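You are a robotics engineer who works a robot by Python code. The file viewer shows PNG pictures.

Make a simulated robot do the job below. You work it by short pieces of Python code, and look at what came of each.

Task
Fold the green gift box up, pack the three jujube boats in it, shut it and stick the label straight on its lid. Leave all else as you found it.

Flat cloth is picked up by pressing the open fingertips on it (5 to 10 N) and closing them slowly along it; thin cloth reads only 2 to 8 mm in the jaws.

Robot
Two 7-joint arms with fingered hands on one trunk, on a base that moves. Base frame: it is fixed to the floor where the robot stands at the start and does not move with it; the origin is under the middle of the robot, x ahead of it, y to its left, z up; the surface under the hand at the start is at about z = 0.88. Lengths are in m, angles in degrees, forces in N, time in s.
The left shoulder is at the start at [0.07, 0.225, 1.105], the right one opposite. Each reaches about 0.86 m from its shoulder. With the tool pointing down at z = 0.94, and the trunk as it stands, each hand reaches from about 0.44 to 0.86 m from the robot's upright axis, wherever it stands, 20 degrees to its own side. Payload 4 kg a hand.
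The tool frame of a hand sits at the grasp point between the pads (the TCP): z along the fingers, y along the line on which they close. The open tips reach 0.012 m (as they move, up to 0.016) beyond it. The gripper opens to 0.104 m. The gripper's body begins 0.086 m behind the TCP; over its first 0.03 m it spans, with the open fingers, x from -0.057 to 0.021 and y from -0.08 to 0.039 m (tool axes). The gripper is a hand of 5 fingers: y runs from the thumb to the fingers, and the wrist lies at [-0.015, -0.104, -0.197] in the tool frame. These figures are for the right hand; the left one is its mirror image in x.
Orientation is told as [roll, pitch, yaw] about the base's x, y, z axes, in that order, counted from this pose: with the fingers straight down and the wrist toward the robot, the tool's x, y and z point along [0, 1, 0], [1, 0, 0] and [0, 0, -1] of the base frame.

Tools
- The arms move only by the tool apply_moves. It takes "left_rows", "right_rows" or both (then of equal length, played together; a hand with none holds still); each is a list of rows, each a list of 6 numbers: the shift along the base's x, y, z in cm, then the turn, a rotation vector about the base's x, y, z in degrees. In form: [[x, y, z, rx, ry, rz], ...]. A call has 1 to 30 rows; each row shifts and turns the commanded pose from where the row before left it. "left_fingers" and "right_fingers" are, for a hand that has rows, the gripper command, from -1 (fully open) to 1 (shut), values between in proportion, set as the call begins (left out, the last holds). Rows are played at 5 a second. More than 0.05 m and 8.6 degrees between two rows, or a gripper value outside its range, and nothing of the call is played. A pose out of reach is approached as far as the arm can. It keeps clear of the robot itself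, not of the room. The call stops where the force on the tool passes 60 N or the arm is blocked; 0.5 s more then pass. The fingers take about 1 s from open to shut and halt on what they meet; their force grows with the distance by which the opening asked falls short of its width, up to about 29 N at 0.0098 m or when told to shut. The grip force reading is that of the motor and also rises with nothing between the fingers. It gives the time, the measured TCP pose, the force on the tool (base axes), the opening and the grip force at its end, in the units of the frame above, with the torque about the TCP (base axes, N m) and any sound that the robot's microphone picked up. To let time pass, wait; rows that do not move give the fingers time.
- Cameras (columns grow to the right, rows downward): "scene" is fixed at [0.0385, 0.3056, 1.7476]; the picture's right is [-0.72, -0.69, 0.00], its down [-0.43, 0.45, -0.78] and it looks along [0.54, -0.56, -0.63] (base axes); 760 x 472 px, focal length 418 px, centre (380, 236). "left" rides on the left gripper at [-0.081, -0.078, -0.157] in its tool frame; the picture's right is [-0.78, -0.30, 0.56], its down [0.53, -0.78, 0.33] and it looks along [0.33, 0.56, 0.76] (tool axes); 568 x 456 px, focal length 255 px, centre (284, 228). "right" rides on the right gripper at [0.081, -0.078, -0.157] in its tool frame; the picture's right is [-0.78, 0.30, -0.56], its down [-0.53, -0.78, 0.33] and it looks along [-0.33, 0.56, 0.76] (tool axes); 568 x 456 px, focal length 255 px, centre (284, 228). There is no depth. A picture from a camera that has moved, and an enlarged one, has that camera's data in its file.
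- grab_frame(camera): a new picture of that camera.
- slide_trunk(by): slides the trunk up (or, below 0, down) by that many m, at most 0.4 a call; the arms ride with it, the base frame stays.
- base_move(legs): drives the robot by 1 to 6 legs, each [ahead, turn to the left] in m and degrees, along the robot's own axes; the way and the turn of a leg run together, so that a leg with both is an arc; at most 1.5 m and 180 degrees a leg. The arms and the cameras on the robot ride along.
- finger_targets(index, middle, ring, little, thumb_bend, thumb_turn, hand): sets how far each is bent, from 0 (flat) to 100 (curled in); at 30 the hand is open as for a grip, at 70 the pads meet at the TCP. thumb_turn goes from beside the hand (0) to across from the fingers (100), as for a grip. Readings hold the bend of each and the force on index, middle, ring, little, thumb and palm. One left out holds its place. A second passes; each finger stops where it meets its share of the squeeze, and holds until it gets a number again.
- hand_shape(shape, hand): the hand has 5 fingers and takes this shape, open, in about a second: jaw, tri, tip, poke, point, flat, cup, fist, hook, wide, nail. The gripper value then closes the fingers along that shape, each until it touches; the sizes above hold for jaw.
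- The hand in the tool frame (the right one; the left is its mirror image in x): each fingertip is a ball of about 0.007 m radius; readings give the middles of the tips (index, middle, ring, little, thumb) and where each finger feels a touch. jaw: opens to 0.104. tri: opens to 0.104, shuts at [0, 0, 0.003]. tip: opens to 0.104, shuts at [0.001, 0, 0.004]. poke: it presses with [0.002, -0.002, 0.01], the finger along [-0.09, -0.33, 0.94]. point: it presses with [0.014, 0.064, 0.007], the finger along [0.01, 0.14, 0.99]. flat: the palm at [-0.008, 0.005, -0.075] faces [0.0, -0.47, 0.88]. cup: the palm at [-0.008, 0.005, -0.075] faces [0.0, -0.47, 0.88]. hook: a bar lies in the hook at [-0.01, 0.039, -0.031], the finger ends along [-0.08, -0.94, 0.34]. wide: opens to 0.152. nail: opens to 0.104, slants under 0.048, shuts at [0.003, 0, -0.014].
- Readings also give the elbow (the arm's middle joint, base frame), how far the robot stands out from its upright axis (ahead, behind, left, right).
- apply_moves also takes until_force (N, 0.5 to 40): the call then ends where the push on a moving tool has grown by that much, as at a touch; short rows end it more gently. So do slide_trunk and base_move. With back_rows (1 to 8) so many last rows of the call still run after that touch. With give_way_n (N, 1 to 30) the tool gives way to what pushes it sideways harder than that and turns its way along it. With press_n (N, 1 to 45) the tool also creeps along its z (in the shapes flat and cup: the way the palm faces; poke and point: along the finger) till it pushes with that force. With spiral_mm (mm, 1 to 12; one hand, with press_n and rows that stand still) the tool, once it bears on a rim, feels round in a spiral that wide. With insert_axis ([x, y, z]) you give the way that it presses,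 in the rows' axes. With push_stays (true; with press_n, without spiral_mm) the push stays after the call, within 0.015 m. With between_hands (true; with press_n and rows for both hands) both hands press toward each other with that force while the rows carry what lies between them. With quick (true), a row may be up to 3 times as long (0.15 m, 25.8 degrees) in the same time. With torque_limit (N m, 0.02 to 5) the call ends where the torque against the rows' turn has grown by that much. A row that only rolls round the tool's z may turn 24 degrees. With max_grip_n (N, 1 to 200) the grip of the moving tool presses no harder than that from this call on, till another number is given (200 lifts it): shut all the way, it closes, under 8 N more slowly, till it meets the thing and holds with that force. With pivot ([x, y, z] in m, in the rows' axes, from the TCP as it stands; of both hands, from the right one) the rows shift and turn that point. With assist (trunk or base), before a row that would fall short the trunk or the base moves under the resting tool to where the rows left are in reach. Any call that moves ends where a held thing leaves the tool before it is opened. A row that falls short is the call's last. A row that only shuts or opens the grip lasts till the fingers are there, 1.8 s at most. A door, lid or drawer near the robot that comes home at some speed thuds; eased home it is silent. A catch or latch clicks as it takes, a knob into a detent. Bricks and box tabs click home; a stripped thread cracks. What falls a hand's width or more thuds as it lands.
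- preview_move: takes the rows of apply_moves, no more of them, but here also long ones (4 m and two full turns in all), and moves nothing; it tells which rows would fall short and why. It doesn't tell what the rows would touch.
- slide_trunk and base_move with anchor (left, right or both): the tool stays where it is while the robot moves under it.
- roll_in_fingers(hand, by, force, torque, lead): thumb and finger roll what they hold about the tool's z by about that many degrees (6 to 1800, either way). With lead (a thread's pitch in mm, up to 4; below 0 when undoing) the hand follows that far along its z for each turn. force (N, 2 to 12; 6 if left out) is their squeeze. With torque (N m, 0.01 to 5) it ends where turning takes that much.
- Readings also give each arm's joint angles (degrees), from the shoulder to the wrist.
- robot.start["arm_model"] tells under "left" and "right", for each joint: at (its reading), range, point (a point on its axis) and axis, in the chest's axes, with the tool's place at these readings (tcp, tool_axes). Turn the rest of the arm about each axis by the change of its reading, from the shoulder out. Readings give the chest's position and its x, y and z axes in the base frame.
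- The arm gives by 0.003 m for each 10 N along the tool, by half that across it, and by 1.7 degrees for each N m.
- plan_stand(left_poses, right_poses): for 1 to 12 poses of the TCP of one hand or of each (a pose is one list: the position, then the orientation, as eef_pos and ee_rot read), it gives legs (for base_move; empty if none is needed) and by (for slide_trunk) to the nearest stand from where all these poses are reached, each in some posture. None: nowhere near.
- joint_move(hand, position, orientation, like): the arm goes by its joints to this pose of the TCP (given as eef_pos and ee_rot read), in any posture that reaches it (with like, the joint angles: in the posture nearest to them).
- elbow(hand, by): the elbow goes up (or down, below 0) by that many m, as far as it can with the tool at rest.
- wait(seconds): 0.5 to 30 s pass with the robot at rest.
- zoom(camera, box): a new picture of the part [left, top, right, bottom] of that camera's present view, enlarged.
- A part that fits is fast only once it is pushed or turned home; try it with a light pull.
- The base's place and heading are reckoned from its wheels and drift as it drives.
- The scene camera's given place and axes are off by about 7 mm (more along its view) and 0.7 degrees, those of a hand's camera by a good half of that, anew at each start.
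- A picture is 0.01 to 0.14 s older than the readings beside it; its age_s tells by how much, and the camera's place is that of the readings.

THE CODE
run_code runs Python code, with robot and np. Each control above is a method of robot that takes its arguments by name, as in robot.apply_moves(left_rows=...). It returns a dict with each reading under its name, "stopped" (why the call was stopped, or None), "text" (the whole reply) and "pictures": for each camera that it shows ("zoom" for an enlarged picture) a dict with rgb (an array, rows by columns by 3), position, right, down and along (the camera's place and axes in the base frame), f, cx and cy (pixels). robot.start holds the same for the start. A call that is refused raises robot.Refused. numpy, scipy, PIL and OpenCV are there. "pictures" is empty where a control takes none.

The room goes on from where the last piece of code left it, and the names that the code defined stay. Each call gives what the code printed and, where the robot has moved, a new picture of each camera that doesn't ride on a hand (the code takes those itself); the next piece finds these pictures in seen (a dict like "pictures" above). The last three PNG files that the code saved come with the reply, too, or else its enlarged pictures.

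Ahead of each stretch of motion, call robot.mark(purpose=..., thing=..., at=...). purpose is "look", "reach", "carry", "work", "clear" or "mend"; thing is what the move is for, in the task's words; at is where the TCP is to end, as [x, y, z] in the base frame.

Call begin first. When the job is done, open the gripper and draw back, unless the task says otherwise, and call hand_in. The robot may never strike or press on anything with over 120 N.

Request:
begin()

```text
The code runs in /workdir/runs/start0.
t: 0.0
left_eef_pos: [0.5153, 0.0946, 1.0784]
left_ee_rot: [0.0, 0.0, 0.0]
left_ft_force: [-0.1, -1.0, 0.4]
left_torque: [0.0, 0.0, -0.03]
left_finger_gap: 0.1037
left_gripper_force: 0.2
left_shape: jaw
left_bend: [30.0, 30.0, 30.0, 30.0, 30.0, 97.0]
left_finger forces: [0.0, 0.1, 0.1, 0.0, 0.0, 0.0]
left_fingertips: [[-0.0061, 0.0583, 0.0032], [0.0109, 0.0584, 0.0043], [0.0278, 0.0595, -0.0006], [0.0432, 0.0572, -0.019], [0.0004, -0.0592, 0.0019]]
left_joint angles: [85.6, 26.6, -51.7, 110.4, 58.5, -115.2, 64.0]
left_elbow: [0.3725, 0.3578, 1.0938]
right_eef_pos: [0.4374, -0.315, 1.0079]
right_ee_rot: [-0.1, 0.0, 0.0]
right_ft_force: [-0.4, 0.0, -0.4]
right_torque: [0.01, 0.0, -0.01]
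right_finger_gap: 0.1037
right_gripper_force: 0.2
right_shape: jaw
right_bend: [30.0, 30.0, 30.0, 30.0, 30.0, 97.0]
right_finger forces: [0.0, 0.0, 0.0, 0.0, 0.1, 0.0]
right_fingertips: [[0.0061, 0.0579, 0.0027], [-0.0111, 0.0592, 0.004], [-0.0269, 0.0595, 0.0001], [-0.0429, 0.0576, -0.0191], [-0.0001, -0.0598, 0.0019]]
right_joint angles: [56.1, 76.5, -30.1, 131.5, 73.5, -90.8, 47.1]
right_elbow: [0.1506, -0.5444, 1.0705]
trunk travel left (down, up): [-0.6, 0.34]
robot x, y, heading: [-0.0017, 0.001, 0.0]
stands out: [0.591, 0.27, 0.434, 0.619]
chest position: [0.0003, 0.0004, 1.1047]
chest axes: [[1.0, 0.0, -0.0002], [0.0, 1.0, 0.0001], [0.0002, -0.0001, 1.0]]
at 0 s; pictures: scene
```

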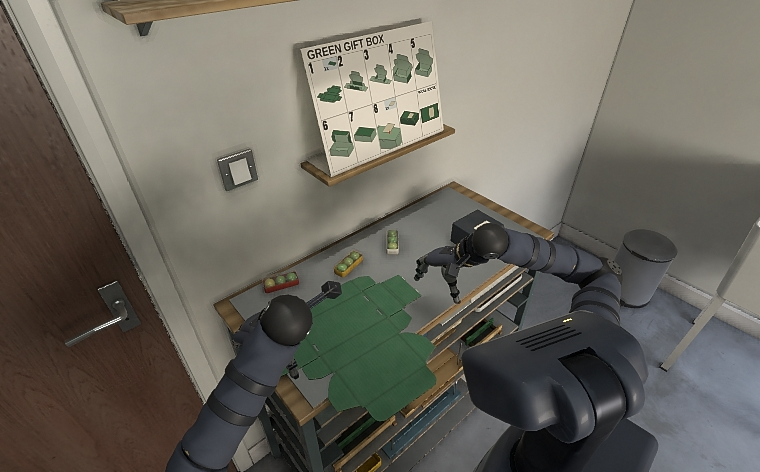

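```python
from PIL import Image
import os
def sv(p,name,scale=1):
    im=Image.fromarray(p['rgb'])
    if scale!=1: im=im.resize((int(im.width*scale),int(im.height*scale)),Image.LANCZOS)
    im.save(name); return name
z=robot.zoom(camera='scene',box=[290,10,460,190]); print(z['text']); sv(z['pictures']['zoom'],'card.png'); print(z['pictures']['zoom']['rgb'].shape)
z2=robot.zoom(camera='scene',box=[230,200,510,440]); sv(z2['pictures']['zoom'],'table.png')
print(robot.start.keys())
print(robot.start['arm_model'])
```

```text
2.62 times; it has an f, cx and cy of its own
(472, 760, 3)
dict_keys(['stopped', 'text', 't', 'left_eef_pos', 'left_ee_rot', 'left_ft_force', 'left_torque', 'left_finger_gap', 'left_gripper_force', 'left_shape', 'left_bend', 'left_finger forces', 'left_fingertips', 'left_joint angles', 'left_elbow', 'right_eef_pos', 'right_ee_rot', 'right_ft_force', 'right_torque', 'right_finger_gap', 'right_gripper_force', 'right_shape', 'right_bend', 'right_finger forces', 'right_fingertips', 'right_joint angles', 'right_elbow', 'trunk travel left (down, up)', 'robot x, y, heading', 'stands out', 'chest position', 'chest axes', 'pictures', 'arm_model'])
{'left': {'at': [85.62, 26.58, -51.7, 110.4, 58.54, -115.17, 64.02], 'range': [[-66.0, 170.0], [-23.0, 147.0], [-147.0, 147.0], [2.0, 144.0], [-164.0, 164.0], [-115.0, 115.0], [-172.0, 172.0]], 'point': [[0.0698, 0.1551, 0.0001], [0.0698, 0.2251, 0.0001], [0.1581, 0.2694, -0.0067], [0.372, 0.3587, -0.0106], [0.3976, 0.2815, 0.0495], [0.4106, 0.11, 0.1714], [0.4437, 0.11, 0.1274]], 'axis': [[0.0, -1.0, 0.0001], [0.0763, 0.0001, 0.9971], [-0.8917, -0.4474, 0.0683], [0.2166, -0.5544, -0.8036], [-0.0616, 0.8137, -0.578], [-0.7181, -0.4383, -0.5406], [-0.6012, -0.0006, 0.7991]], 'slides': [False, False, False, False, False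, False, False], 'tcp': [0.5149, 0.0951, -0.026], 'tool_axes': [[-0.0006, 1.0, 0.0002], [1.0, 0.0006, -0.0008], [-0.0008, 0.0002, -1.0]]}, 'right': {'at': [56.06, 76.47, -30.07, 131.46, 73.53, -90.78, 47.07], 'range': [[-66.0, 170.0], [-23.0, 147.0], [-147.0, 147.0], [2.0, 144.0], [-164.0, 164.0], [-115.0, 115.0], [-172.0, 172.0]], 'point': [[0.0698, -0.1549, 0.0001], [0.0698, -0.2249, 0.0001], [0.089, -0.3211, -0.0128], [0.1516, -0.5434, -0.034], [0.2195, -0.4838, 0.0117], [0.3326, -0.3296, 0.1004], [0.3657, -0.3296, 0.0564]], 'axis': [[0.0, -1.0, 0.0001], [-0.5581, -0.0001, -0.8297], [0.1942, -0.9723, -0.1305], [-0.4185, -0.2024, 0.8854], [0.5364, 0.7316, 0.4208], [0.5842, -0.6817, 0.4405], [0.6017, -0.0004, -0.7987]], 'slides': [False, False, False, False, False, False, False], 'tcp': [0.437, -0.3147, -0.0969], 'tool_axes': [[0.0009, 1.0, 0.0002], [1.0, -0.0009, -0.0001], [-0.0001, 0.0002, -1.0]]}}
at 0 s; pictures: card.png, table.png
```

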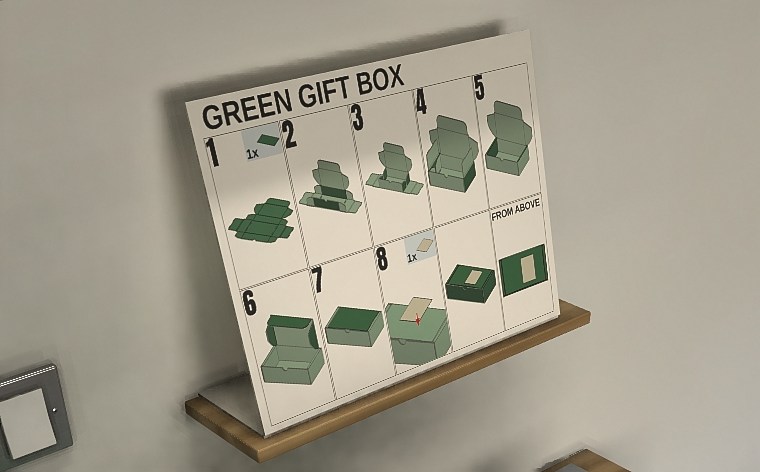

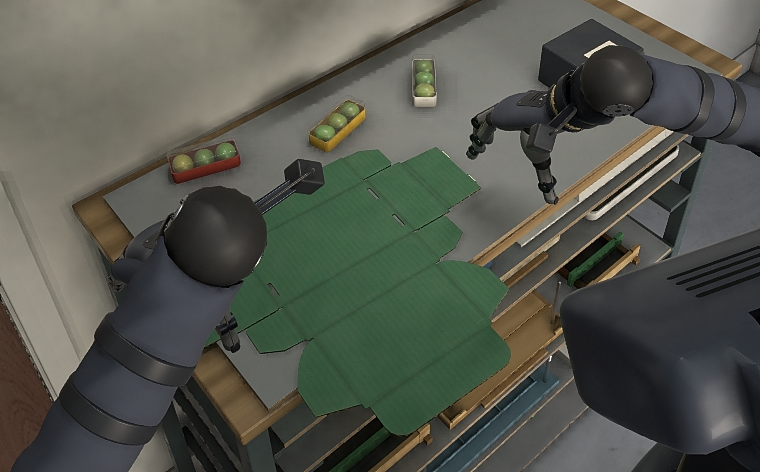

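```python
z=robot.zoom(camera='scene',box=[305,45,385,110]); sv(z['pictures']['zoom'],'c1.png',1.5)
z=robot.zoom(camera='scene',box=[365,35,445,105]); sv(z['pictures']['zoom'],'c2.png',1.5)
z=robot.zoom(camera='scene',box=[320,100,445,170]); sv(z['pictures']['zoom'],'c3.png',1.5)
```

```text
at 0 s; pictures: c1.png, c2.png, c3.png
```

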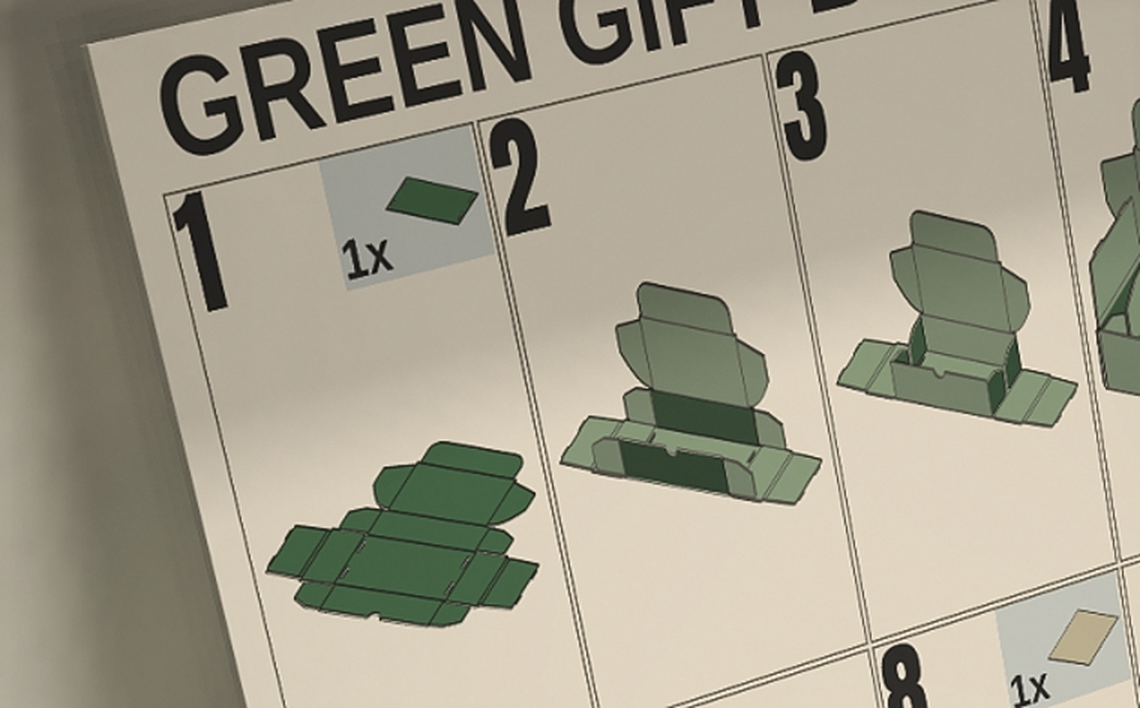

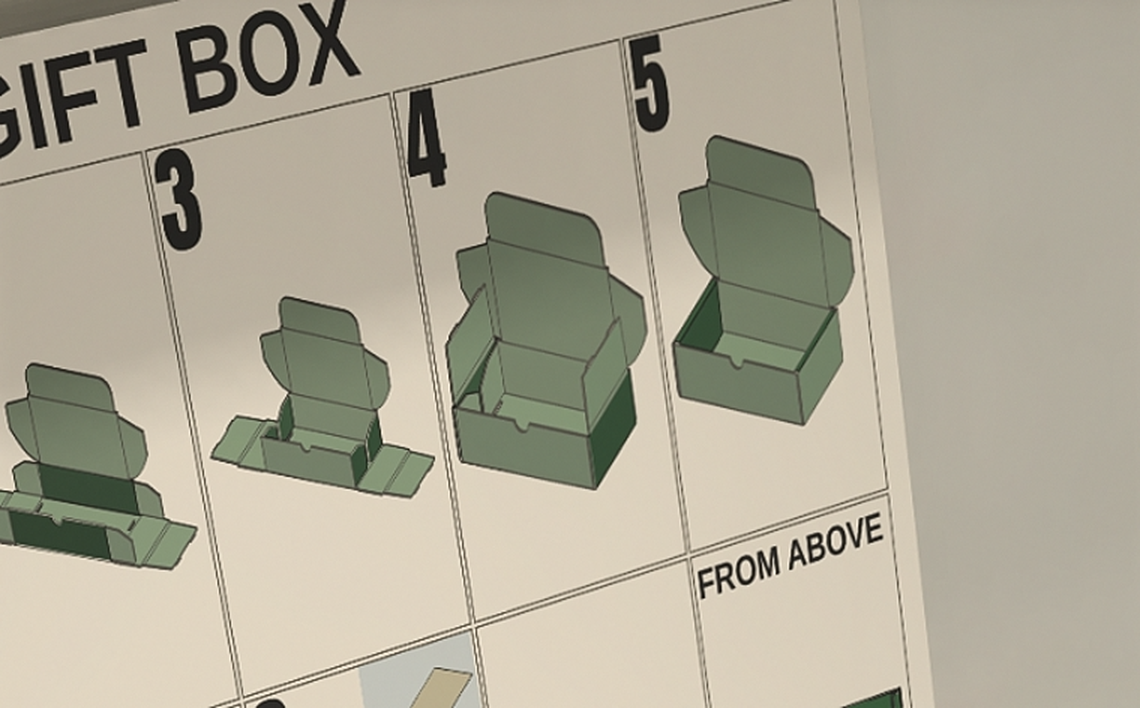

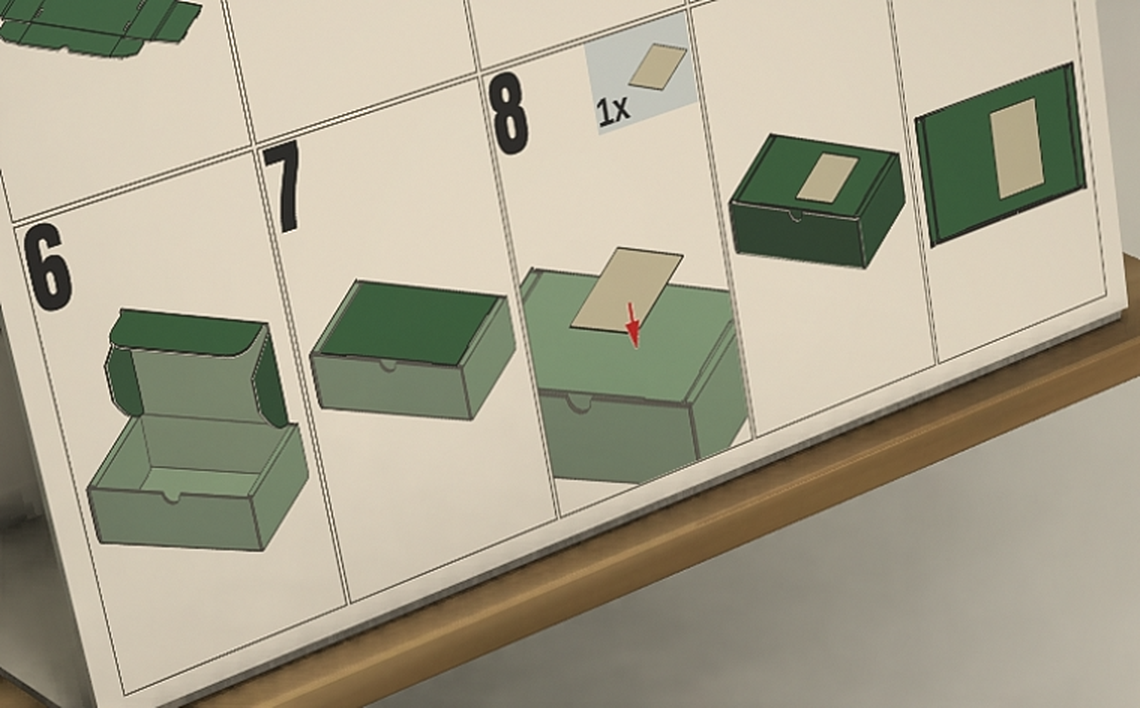

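```python
L0=robot.grab_frame(camera='left')['pictures']['left']; sv(L0,'l.png',2)
R0=robot.grab_frame(camera='right')['pictures']['right']; sv(R0,'r.png',2)
S0=robot.grab_frame(camera='scene')['pictures']['scene']
for p in (L0,R0,S0): print({k:v for k,v in p.items() if k!='rgb'})
```

```text
{'position': array([0.4379, 0.0127, 1.2356]), 'right': array([-0.2965, -0.7763, -0.5563]), 'down': array([-0.7778,  0.5343, -0.331 ]), 'along': array([ 0.5542,  0.3346, -0.7622]), 'f': 255.3, 'cx': 284.0, 'cy': 228.0, 'age_s': 0.018}
{'position': array([ 0.3608, -0.2323,  1.1656]), 'right': array([ 0.2947, -0.777 ,  0.5562]), 'down': array([-0.7779, -0.5331, -0.3326]), 'along': array([ 0.555 , -0.3347, -0.7616]), 'f': 255.3, 'cx': 284.0, 'cy': 228.0, 'age_s': 0.048}
{'position': array([0.0385, 0.3056, 1.7476]), 'right': array([-0.7244, -0.6894,  0.    ]), 'down': array([-0.4328,  0.4548, -0.7784]), 'along': array([ 0.5366, -0.5639, -0.6278]), 'f': 417.7, 'cx': 380.0, 'cy': 236.0, 'age_s': 0.027}
at 0 s; pictures: l.png, r.png
```

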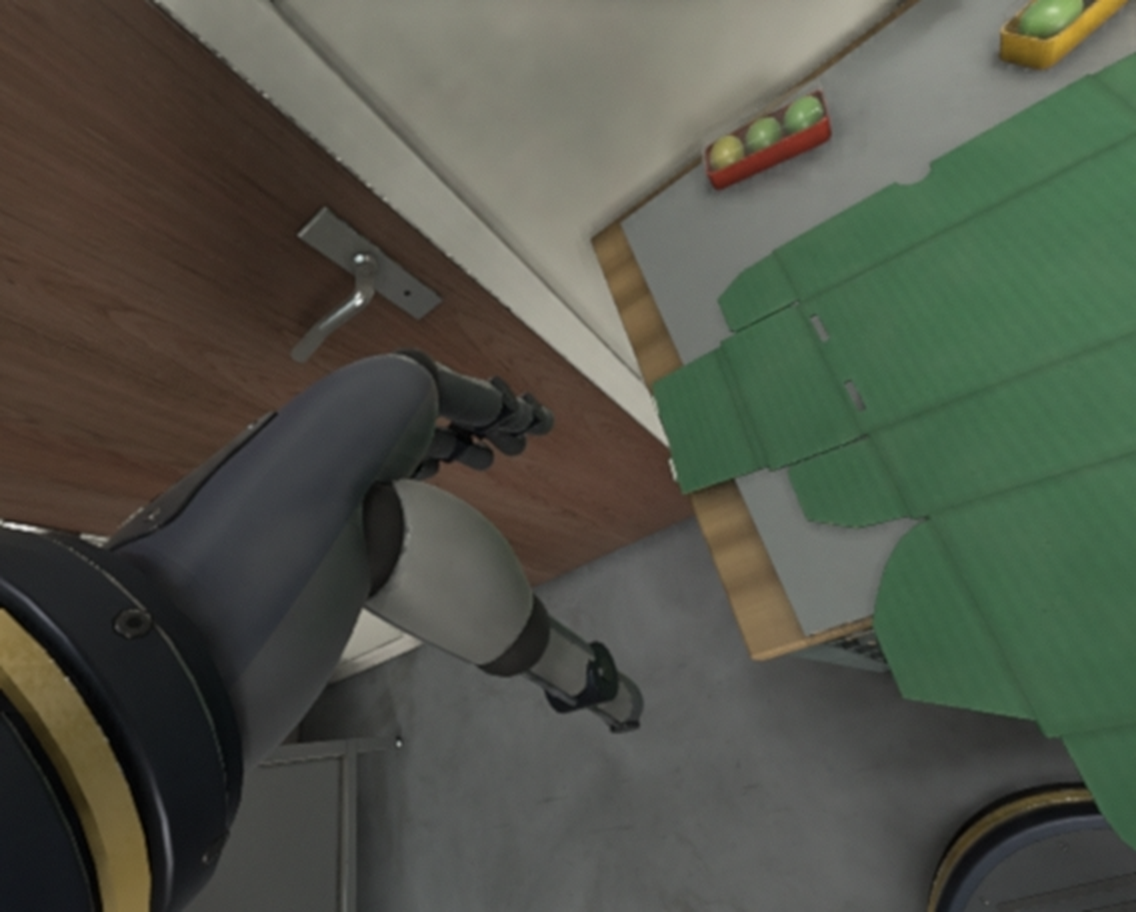

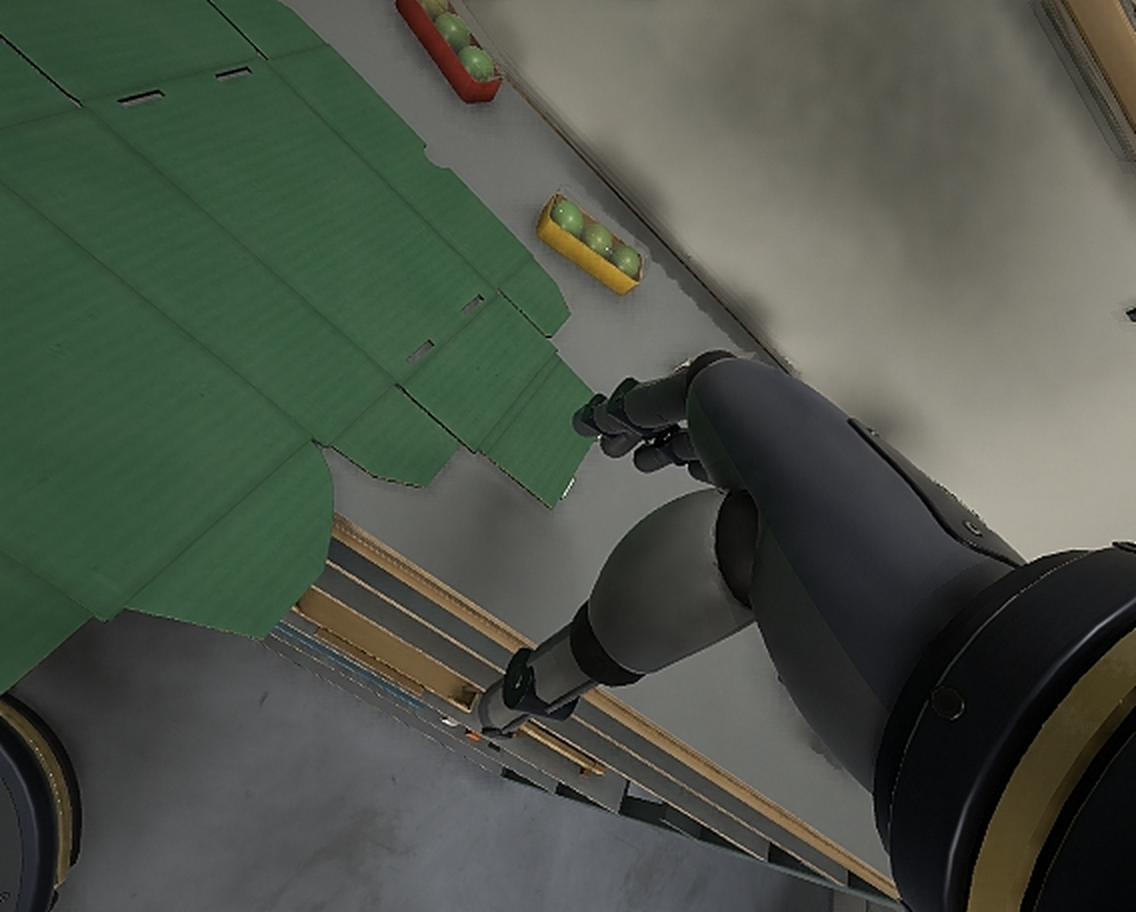

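```python
import cv2
from PIL import ImageDraw
def proj(p,X):
    X=np.asarray(X,float); d=X-p['position']
    zc=d@p['along']
    return np.stack([p['cx']+p['f']*(d@p['right'])/zc, p['cy']+p['f']*(d@p['down'])/zc],-1)
def ray(p,u,v):
    d=p['along']+p['right']*(u-p['cx'])/p['f']+p['down']*(v-p['cy'])/p['f']; return d/np.linalg.norm(d)
def onz(p,u,v,z):
    d=ray(p,u,v); return p['position']+d*(z-p['position'][2])/d[2]
def tri(obs):
    A=np.zeros((3,3));b=np.zeros(3)
    for p,u,v in obs:
        d=ray(p,u,v);M=np.eye(3)-np.outer(d,d);A+=M;b+=M@p['position']
    X=np.linalg.solve(A,b)
    return X,[np.round(proj(p,X)-[u,v],1) for p,u,v in obs]
def ortho(p,z,xr=(0.15,0.85),yr=(-0.45,0.3),s=1500,grid=0.05,name=None):
    H=int((xr[1]-xr[0])*s);W=int((yr[1]-yr[0])*s)
    xs=xr[1]-np.arange(H)/s; ys=yr[1]-np.arange(W)/s
    X=np.stack(list(np.meshgrid(xs,ys,indexing='ij'))+[np.full((H,W),z)],-1)
    uv=proj(p,X).astype(np.float32)
    bad=((X-p['position'])@p['along'])<=0.01
    uv[bad]=-10
    im=cv2.remap(p['rgb'],uv[...,0]-0.5,uv[...,1]-0.5,cv2.INTER_CUBIC)
    im=Image.fromarray(im);d=ImageDraw.Draw(im)
    if grid:
        for x in np.arange(np.ceil(xr[0]/grid)*grid,xr[1],grid):
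            r=(xr[1]-x)*s; d.text((2,r-5),'%.2f'%x,fill=(255,255,0))
            for y in np.arange(np.ceil(yr[0]/grid)*grid,yr[1],grid):
                c=(yr[1]-y)*s; d.line([c-3,r,c+3,r],fill=(255,255,0)); d.line([c,r-3,c,r+3],fill=(255,255,0))
        for y in np.arange(np.ceil(yr[0]/grid)*grid,yr[1],grid):
            d.text(((yr[1]-y)*s-12,2),'%.2f'%y,fill=(255,255,0))
    if name: im.save(name)
    return im
Z0=z2['pictures']['zoom']
ortho(Z0,0.88,name='o1.png');ortho(L0,0.88,name='o2.png');ortho(R0,0.88,name='o3.png')
```

```text
at 0 s; pictures: o1.png, o2.png, o3.png
```

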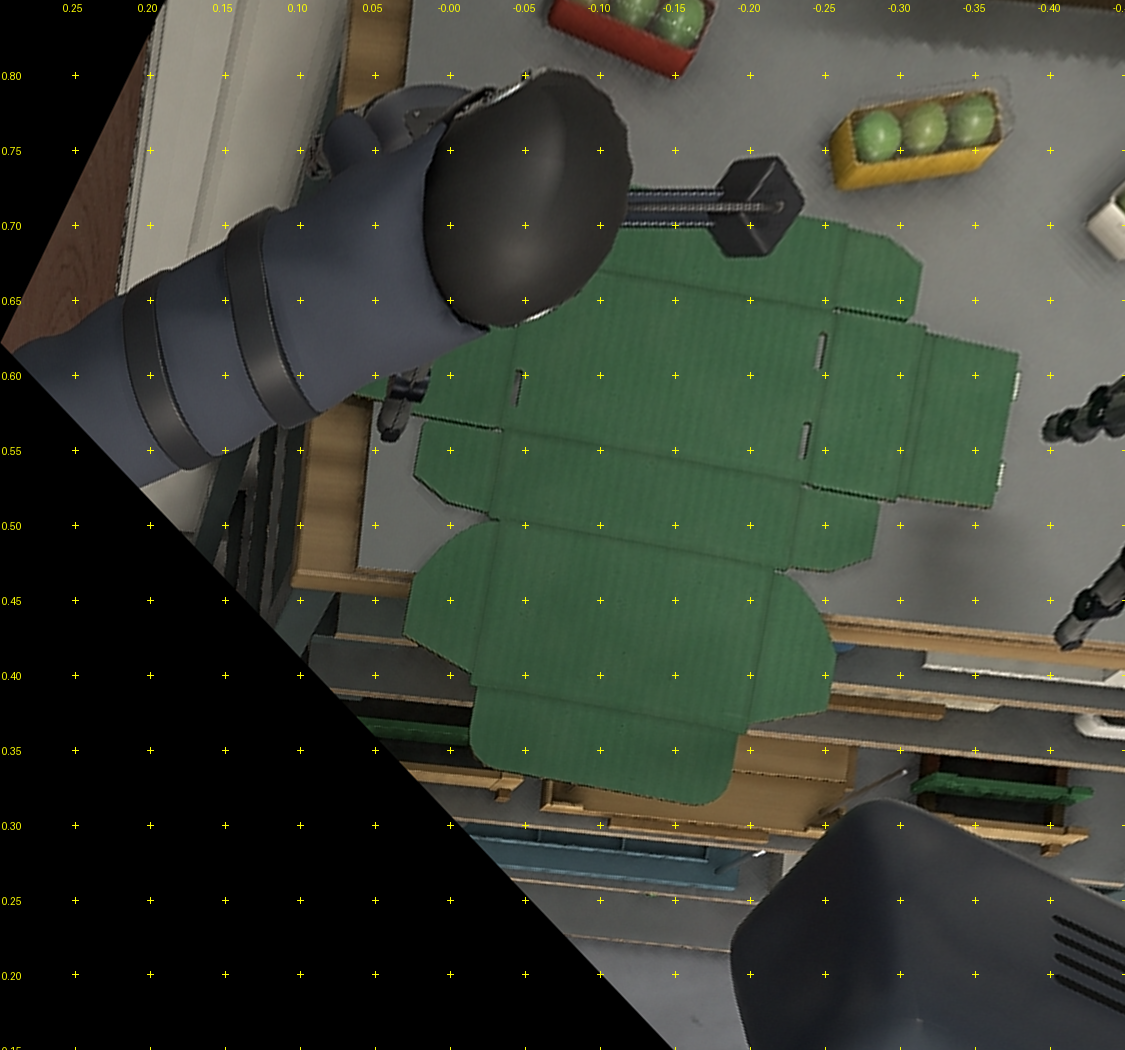

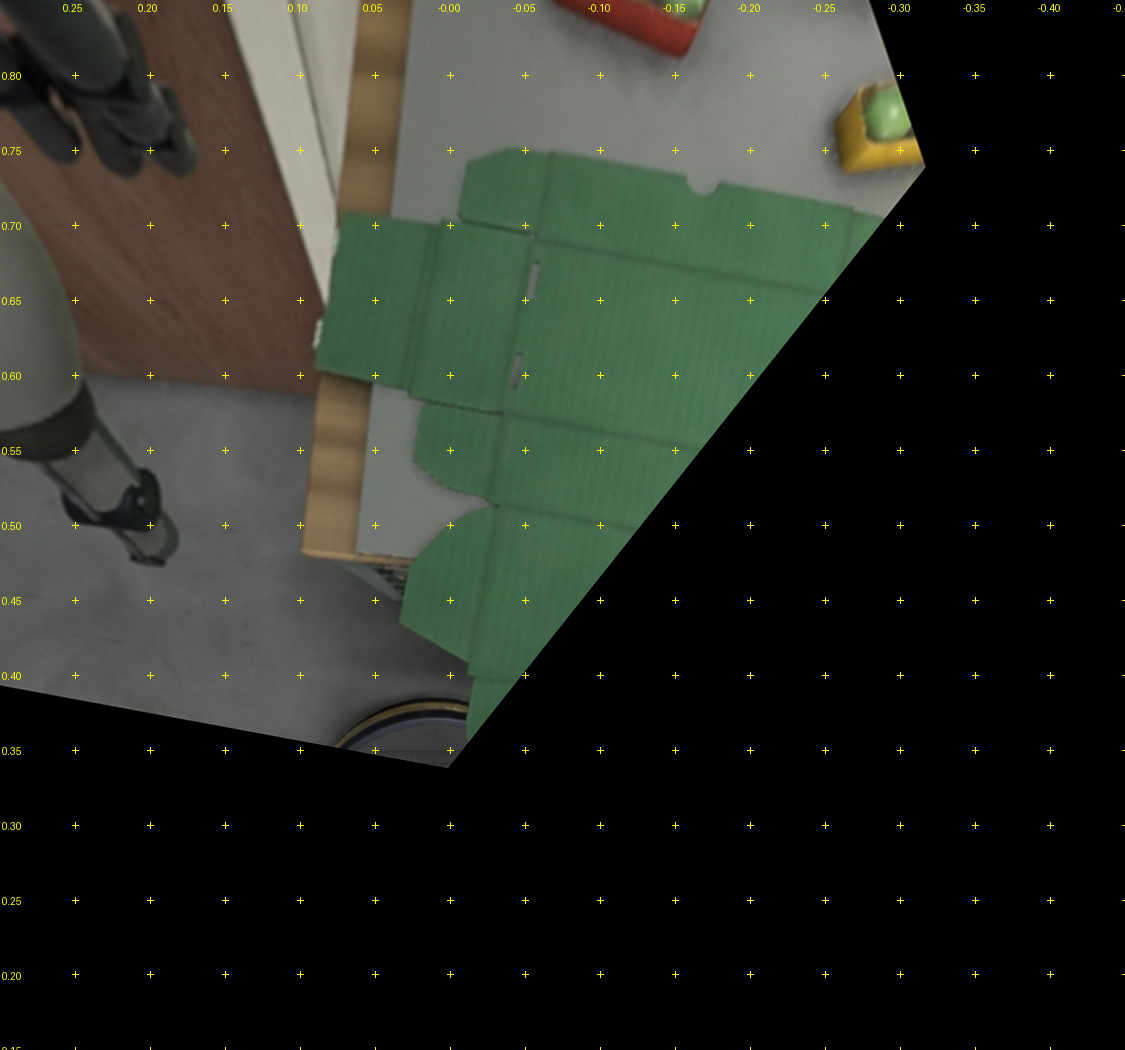

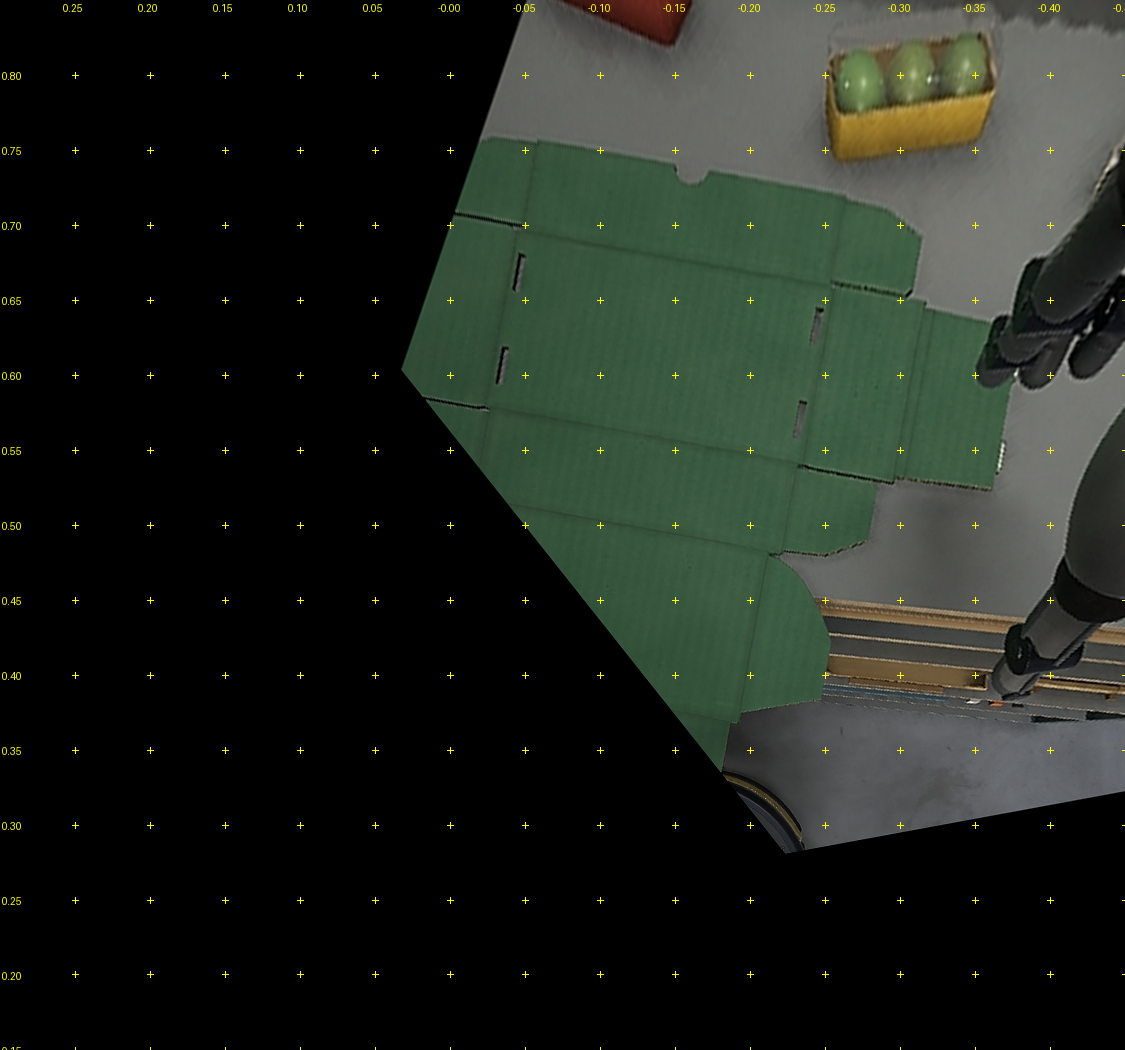

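```python
za=robot.zoom(camera='scene',box=[430,190,530,270])['pictures']['zoom']; sv(za,'a.png',1.5)
zb=robot.zoom(camera='scene',box=[320,215,420,290])['pictures']['zoom']; sv(zb,'b.png',1.5)
zc=robot.zoom(camera='scene',box=[240,250,340,320])['pictures']['zoom']; sv(zc,'c.png',1.5)
```

```text
at 0 s; pictures: a.png, b.png, c.png
```

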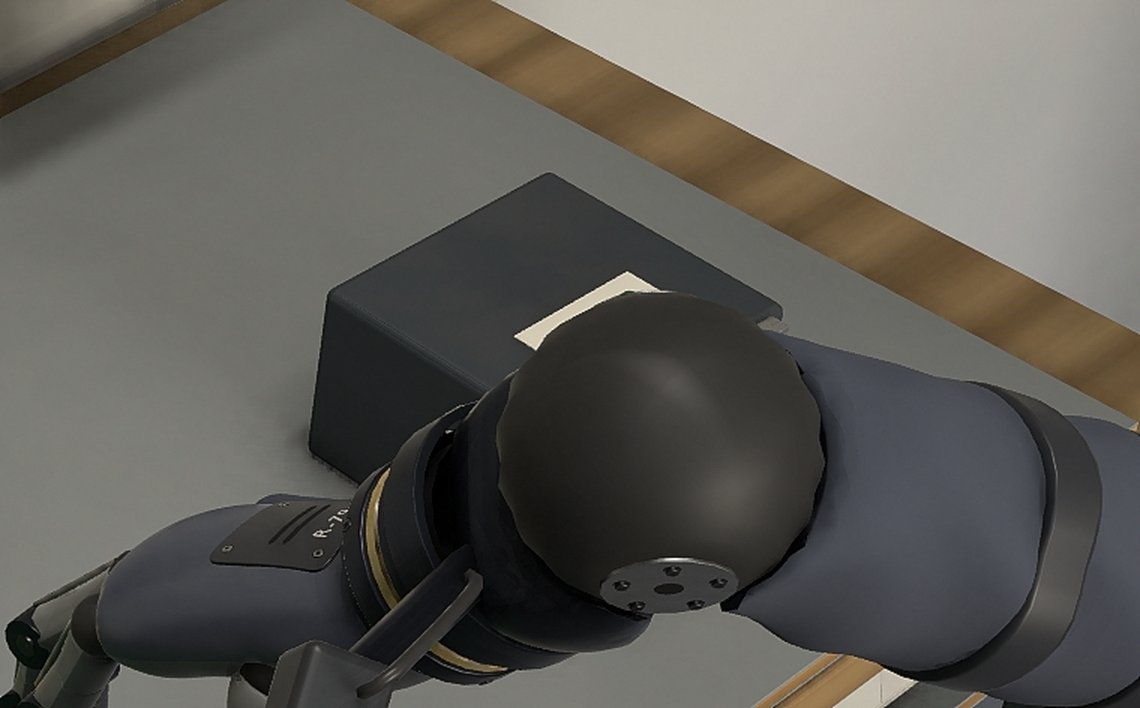

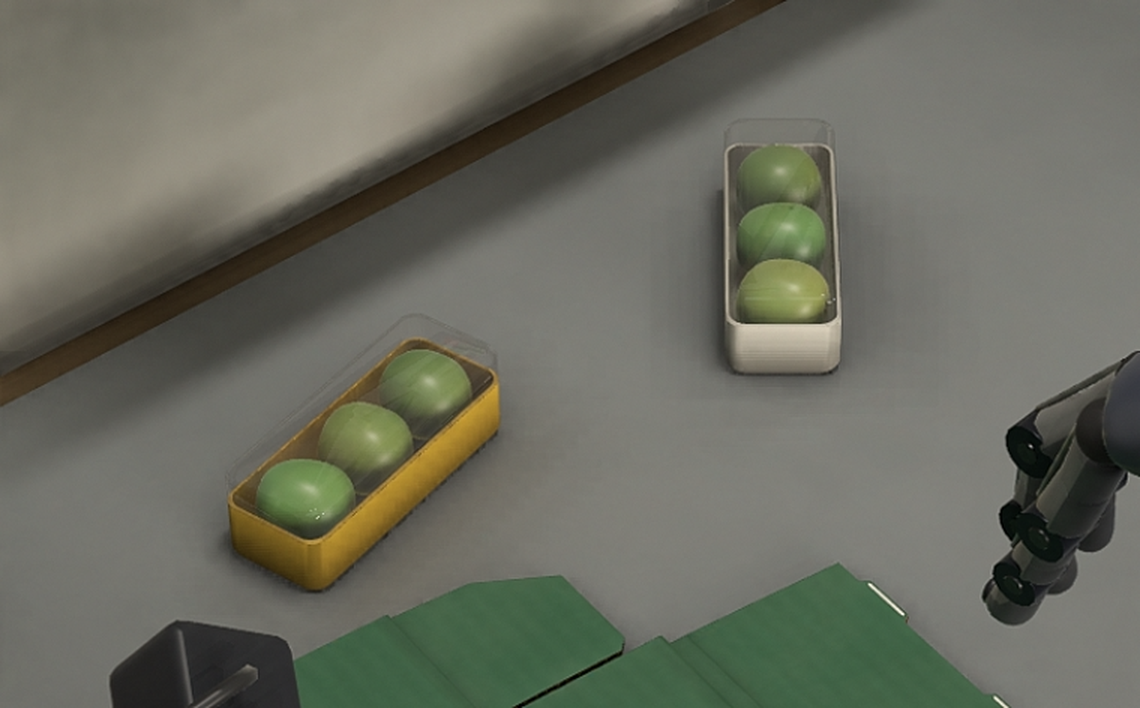

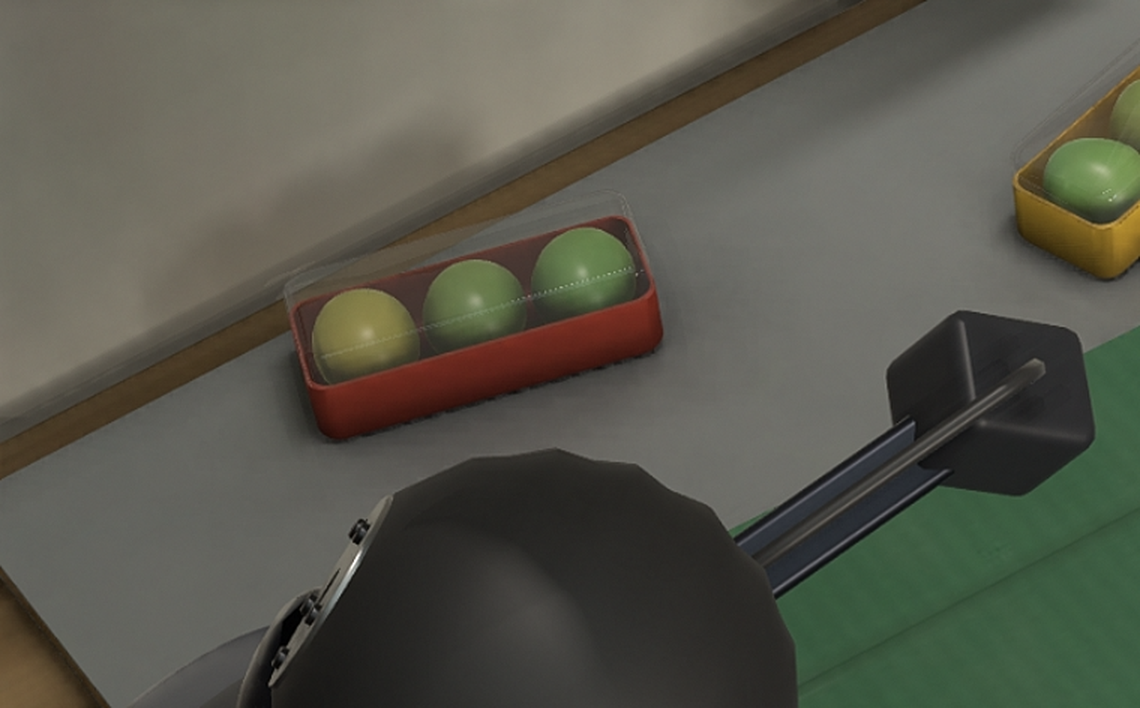

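```python
Lz=robot.zoom(camera='left',box=[310,60,568,380])['pictures']['zoom']; sv(Lz,'a.png',2)
Rz=robot.zoom(camera='right',box=[130,100,320,270])['pictures']['zoom']; sv(Rz,'b.png',2)
Rz2=robot.zoom(camera='right',box=[0,0,200,170])['pictures']['zoom']; sv(Rz2,'c.png',2)
print(Lz['rgb'].shape,Lz['f'],Rz['rgb'].shape)
```

```text
(456, 568, 3) 363.9 (456, 568, 3)
at 0 s; pictures: a.png, b.png, c.png
```

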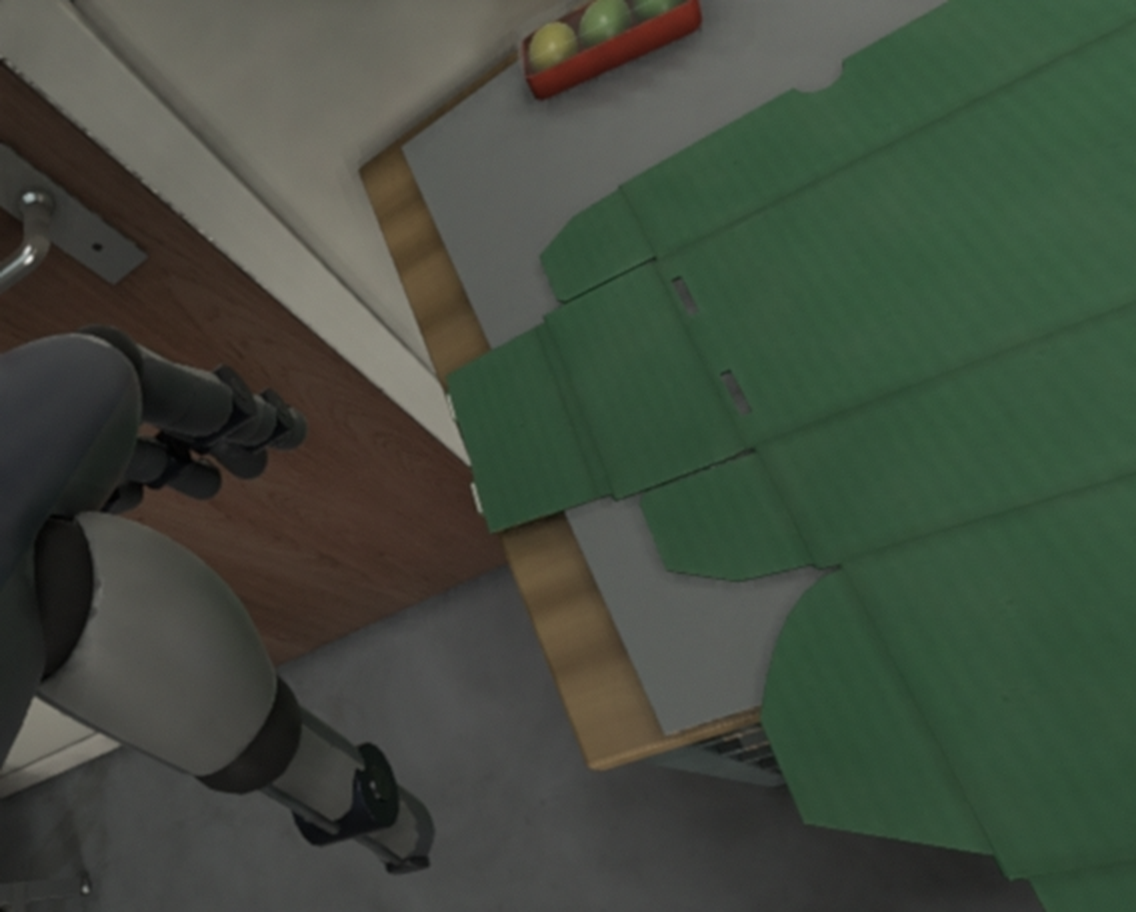

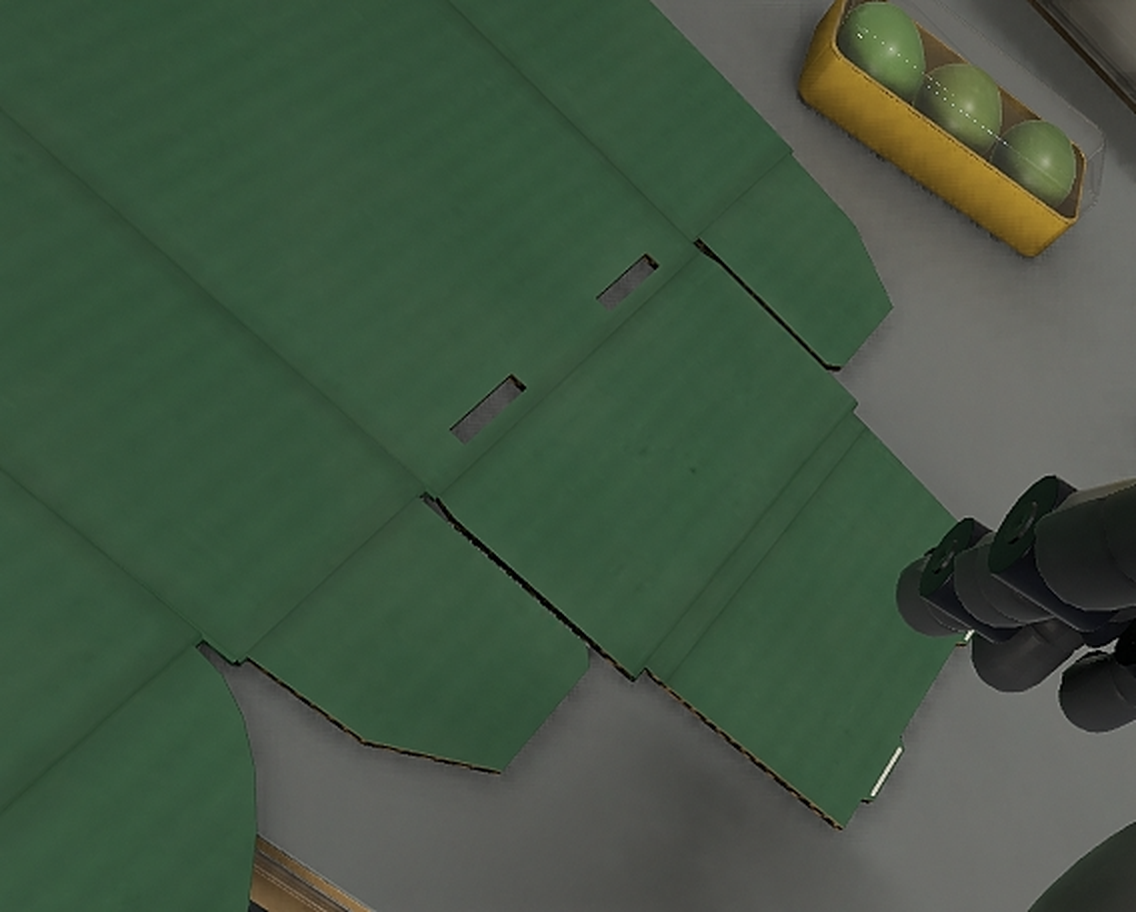

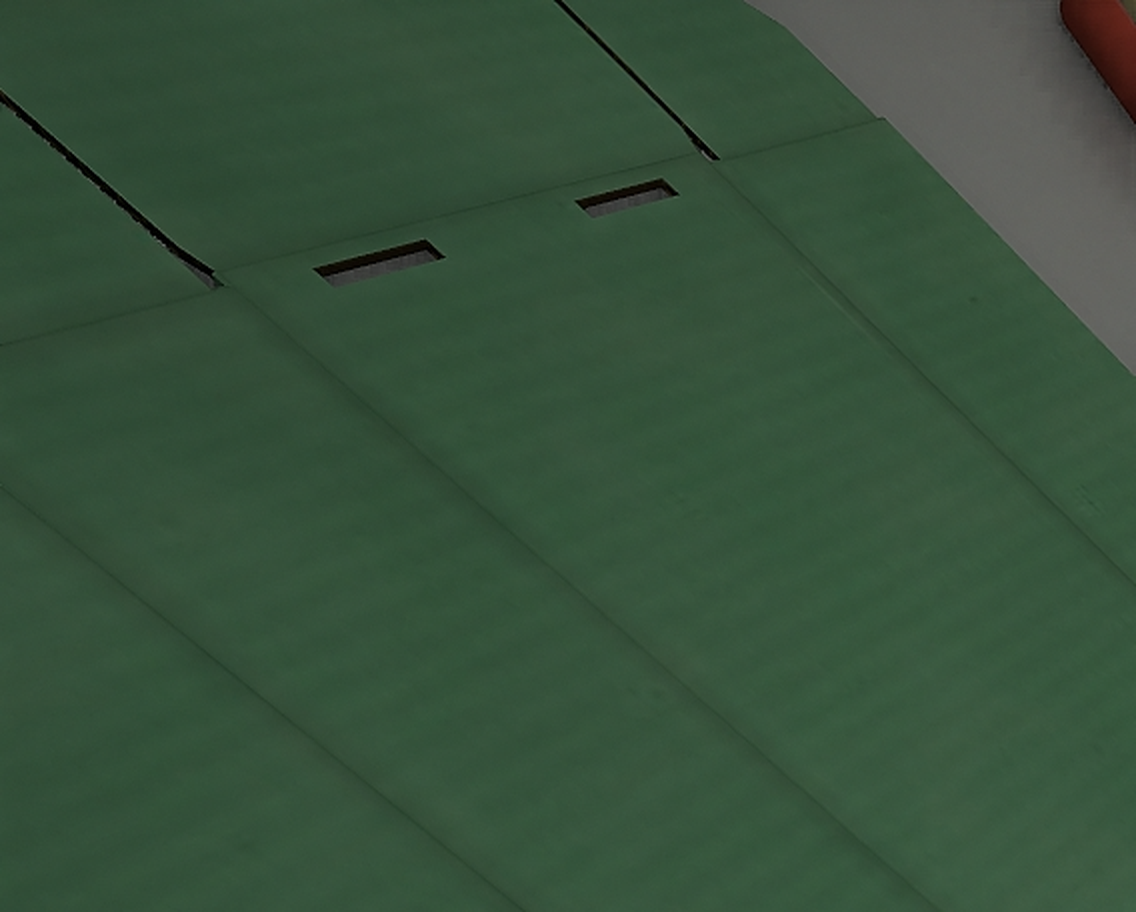

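```python
# slot centres
print('LF slot',tri([(Lz,685/2,296/2),(Rz2,627/2,198/2)]))
print('LB slot',tri([(Lz,736/2,392/2),(Rz2,379/2,263/2)]))
print('LB slot',tri([(Lz,736/2,392/2),(Rz2,379/2,263/2),(Z0,272.5,289)]))
print('RB slot',tri([(Rz,488/2,409/2),(Z0,398.5,219)]))
print('RF slot',tri([(Rz,628/2,282/2),(Z0,373,193)]))
for z in (0.883,):
  P={}
  for n,(p,u,v) in dict(RBc=(Rz,424,494),RFc=(Rz,696,242),LBc=(Rz2,222,286),LFc=(Rz2,718,161),FtopR=(Rz,793,151),FtopL=(Rz2,885,119),
     earRF1=(Rz,853,220),earRF2=(Rz,892,307),earRF3=(Rz,838,369),sideRF=(Rz,857,404),sideRB=(Rz,635,679),innerRB0=(Rz,648,670),innerRB1=(Rz,843,826),
     cr2=(Rz,667,681),tab1=(Rz,872,800),tab2=(Rz,904,742),BtopR=(Rz,240,660),lid0=(Rz,200,642),earRB1=(Rz,363,740),earRB2=(Rz,501,770),earRB3=(Rz,590,660),
     slotRB1=(Rz,450,430),slotRB2=(Rz,512,375),slotRB3=(Rz,526,388),slotRB4=(Rz,464,443),sideh=(Rz,437,497),
     lidtipR=(R0,107,618),dustR0=(R0,128,607),dustR1=(R0,262,637),dustR2=(R0,331,520),dustR3=(R0,332,480)).items():
    P[n]=onz(p,u/2,v/2,z)
  c=(P['RBc']+P['RFc']+P['LBc']+P['LFc'])/4
  U=(P['LBc']-P['RBc']+P['LFc']-P['RFc']);U/=np.linalg.norm(U);V=np.cross(U,[0,0,1])
  print(c,U,V,np.degrees(np.arctan2(V[1],V[0])))
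  for n in P: print(n,np.round([(P[n]-c)@V*1000,(P[n]-c)@U*1000],1))
```

```text
LF slot (array([ 0.65607461, -0.05306807,  0.89130723]), [array([-0. , -0.1]), array([-0.2,  0.2])])
LB slot (array([ 0.59713825, -0.04224674,  0.89129191]), [array([0.1, 0.4]), array([ 1.1, -0.3])])
LB slot (array([ 0.59492222, -0.04211358,  0.88901077]), [array([1.7, 3.3]), array([-3. ,  6.4]), array([-2.6, -4.1])])
RB slot (array([ 0.55529115, -0.23203388,  0.89268466]), [array([-7.1,  7.2]), array([-1.5, -3.1])])
RF slot (array([ 0.61289027, -0.24187282,  0.89395673]), [array([-7.4,  5.3]), array([-0.9, -3.3])])
[ 0.61670862 -0.14083165  0.883     ] [0.18292992 0.98312596 0.        ] [ 0.98312596 -0.18292992  0.        ] -10.540466215628975
RBc [ -60.8 -103.9]
RFc [  60.8 -103.3]
LBc [-61.2 103.4]
LFc [ 61.2 103.7]
FtopR [ 119.6 -102.7]
FtopL [119.3 103.8]
earRF1 [ 117.4 -130. ]
earRF2 [ 101.9 -156.5]
earRF3 [  65.2 -156.4]
sideRF [  60.4 -167.1]
sideRB [ -60.3 -167.7]
innerRB0 [ -56.  -168.8]
innerRB1 [ -51.9 -232. ]
cr2 [ -54.7 -174. ]
tab1 [ -40. -235.]
tab2 [ -19.  -234.2]
BtopR [-119.1 -103.5]
lid0 [-121.5  -95.8]
earRB1 [-115.6 -131.9]
earRB2 [-100.6 -157.6]
earRB3 [ -64.6 -156.7]
slotRB1 [-42.9 -97.2]
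slotRB2 [-18.4 -97.2]
slotRB3 [ -18.4 -101.7]
slotRB4 [ -43.  -101.5]
sideh [ -59.1 -106.3]
lidtipR [-233.8  -95. ]
dustR0 [-227.   -97.2]
dustR1 [-208.9 -145.7]
dustR2 [-148.9 -131.8]
dustR3 [-132.2 -117.8]
at 0 s; pictures: none, as the robot has not moved
```

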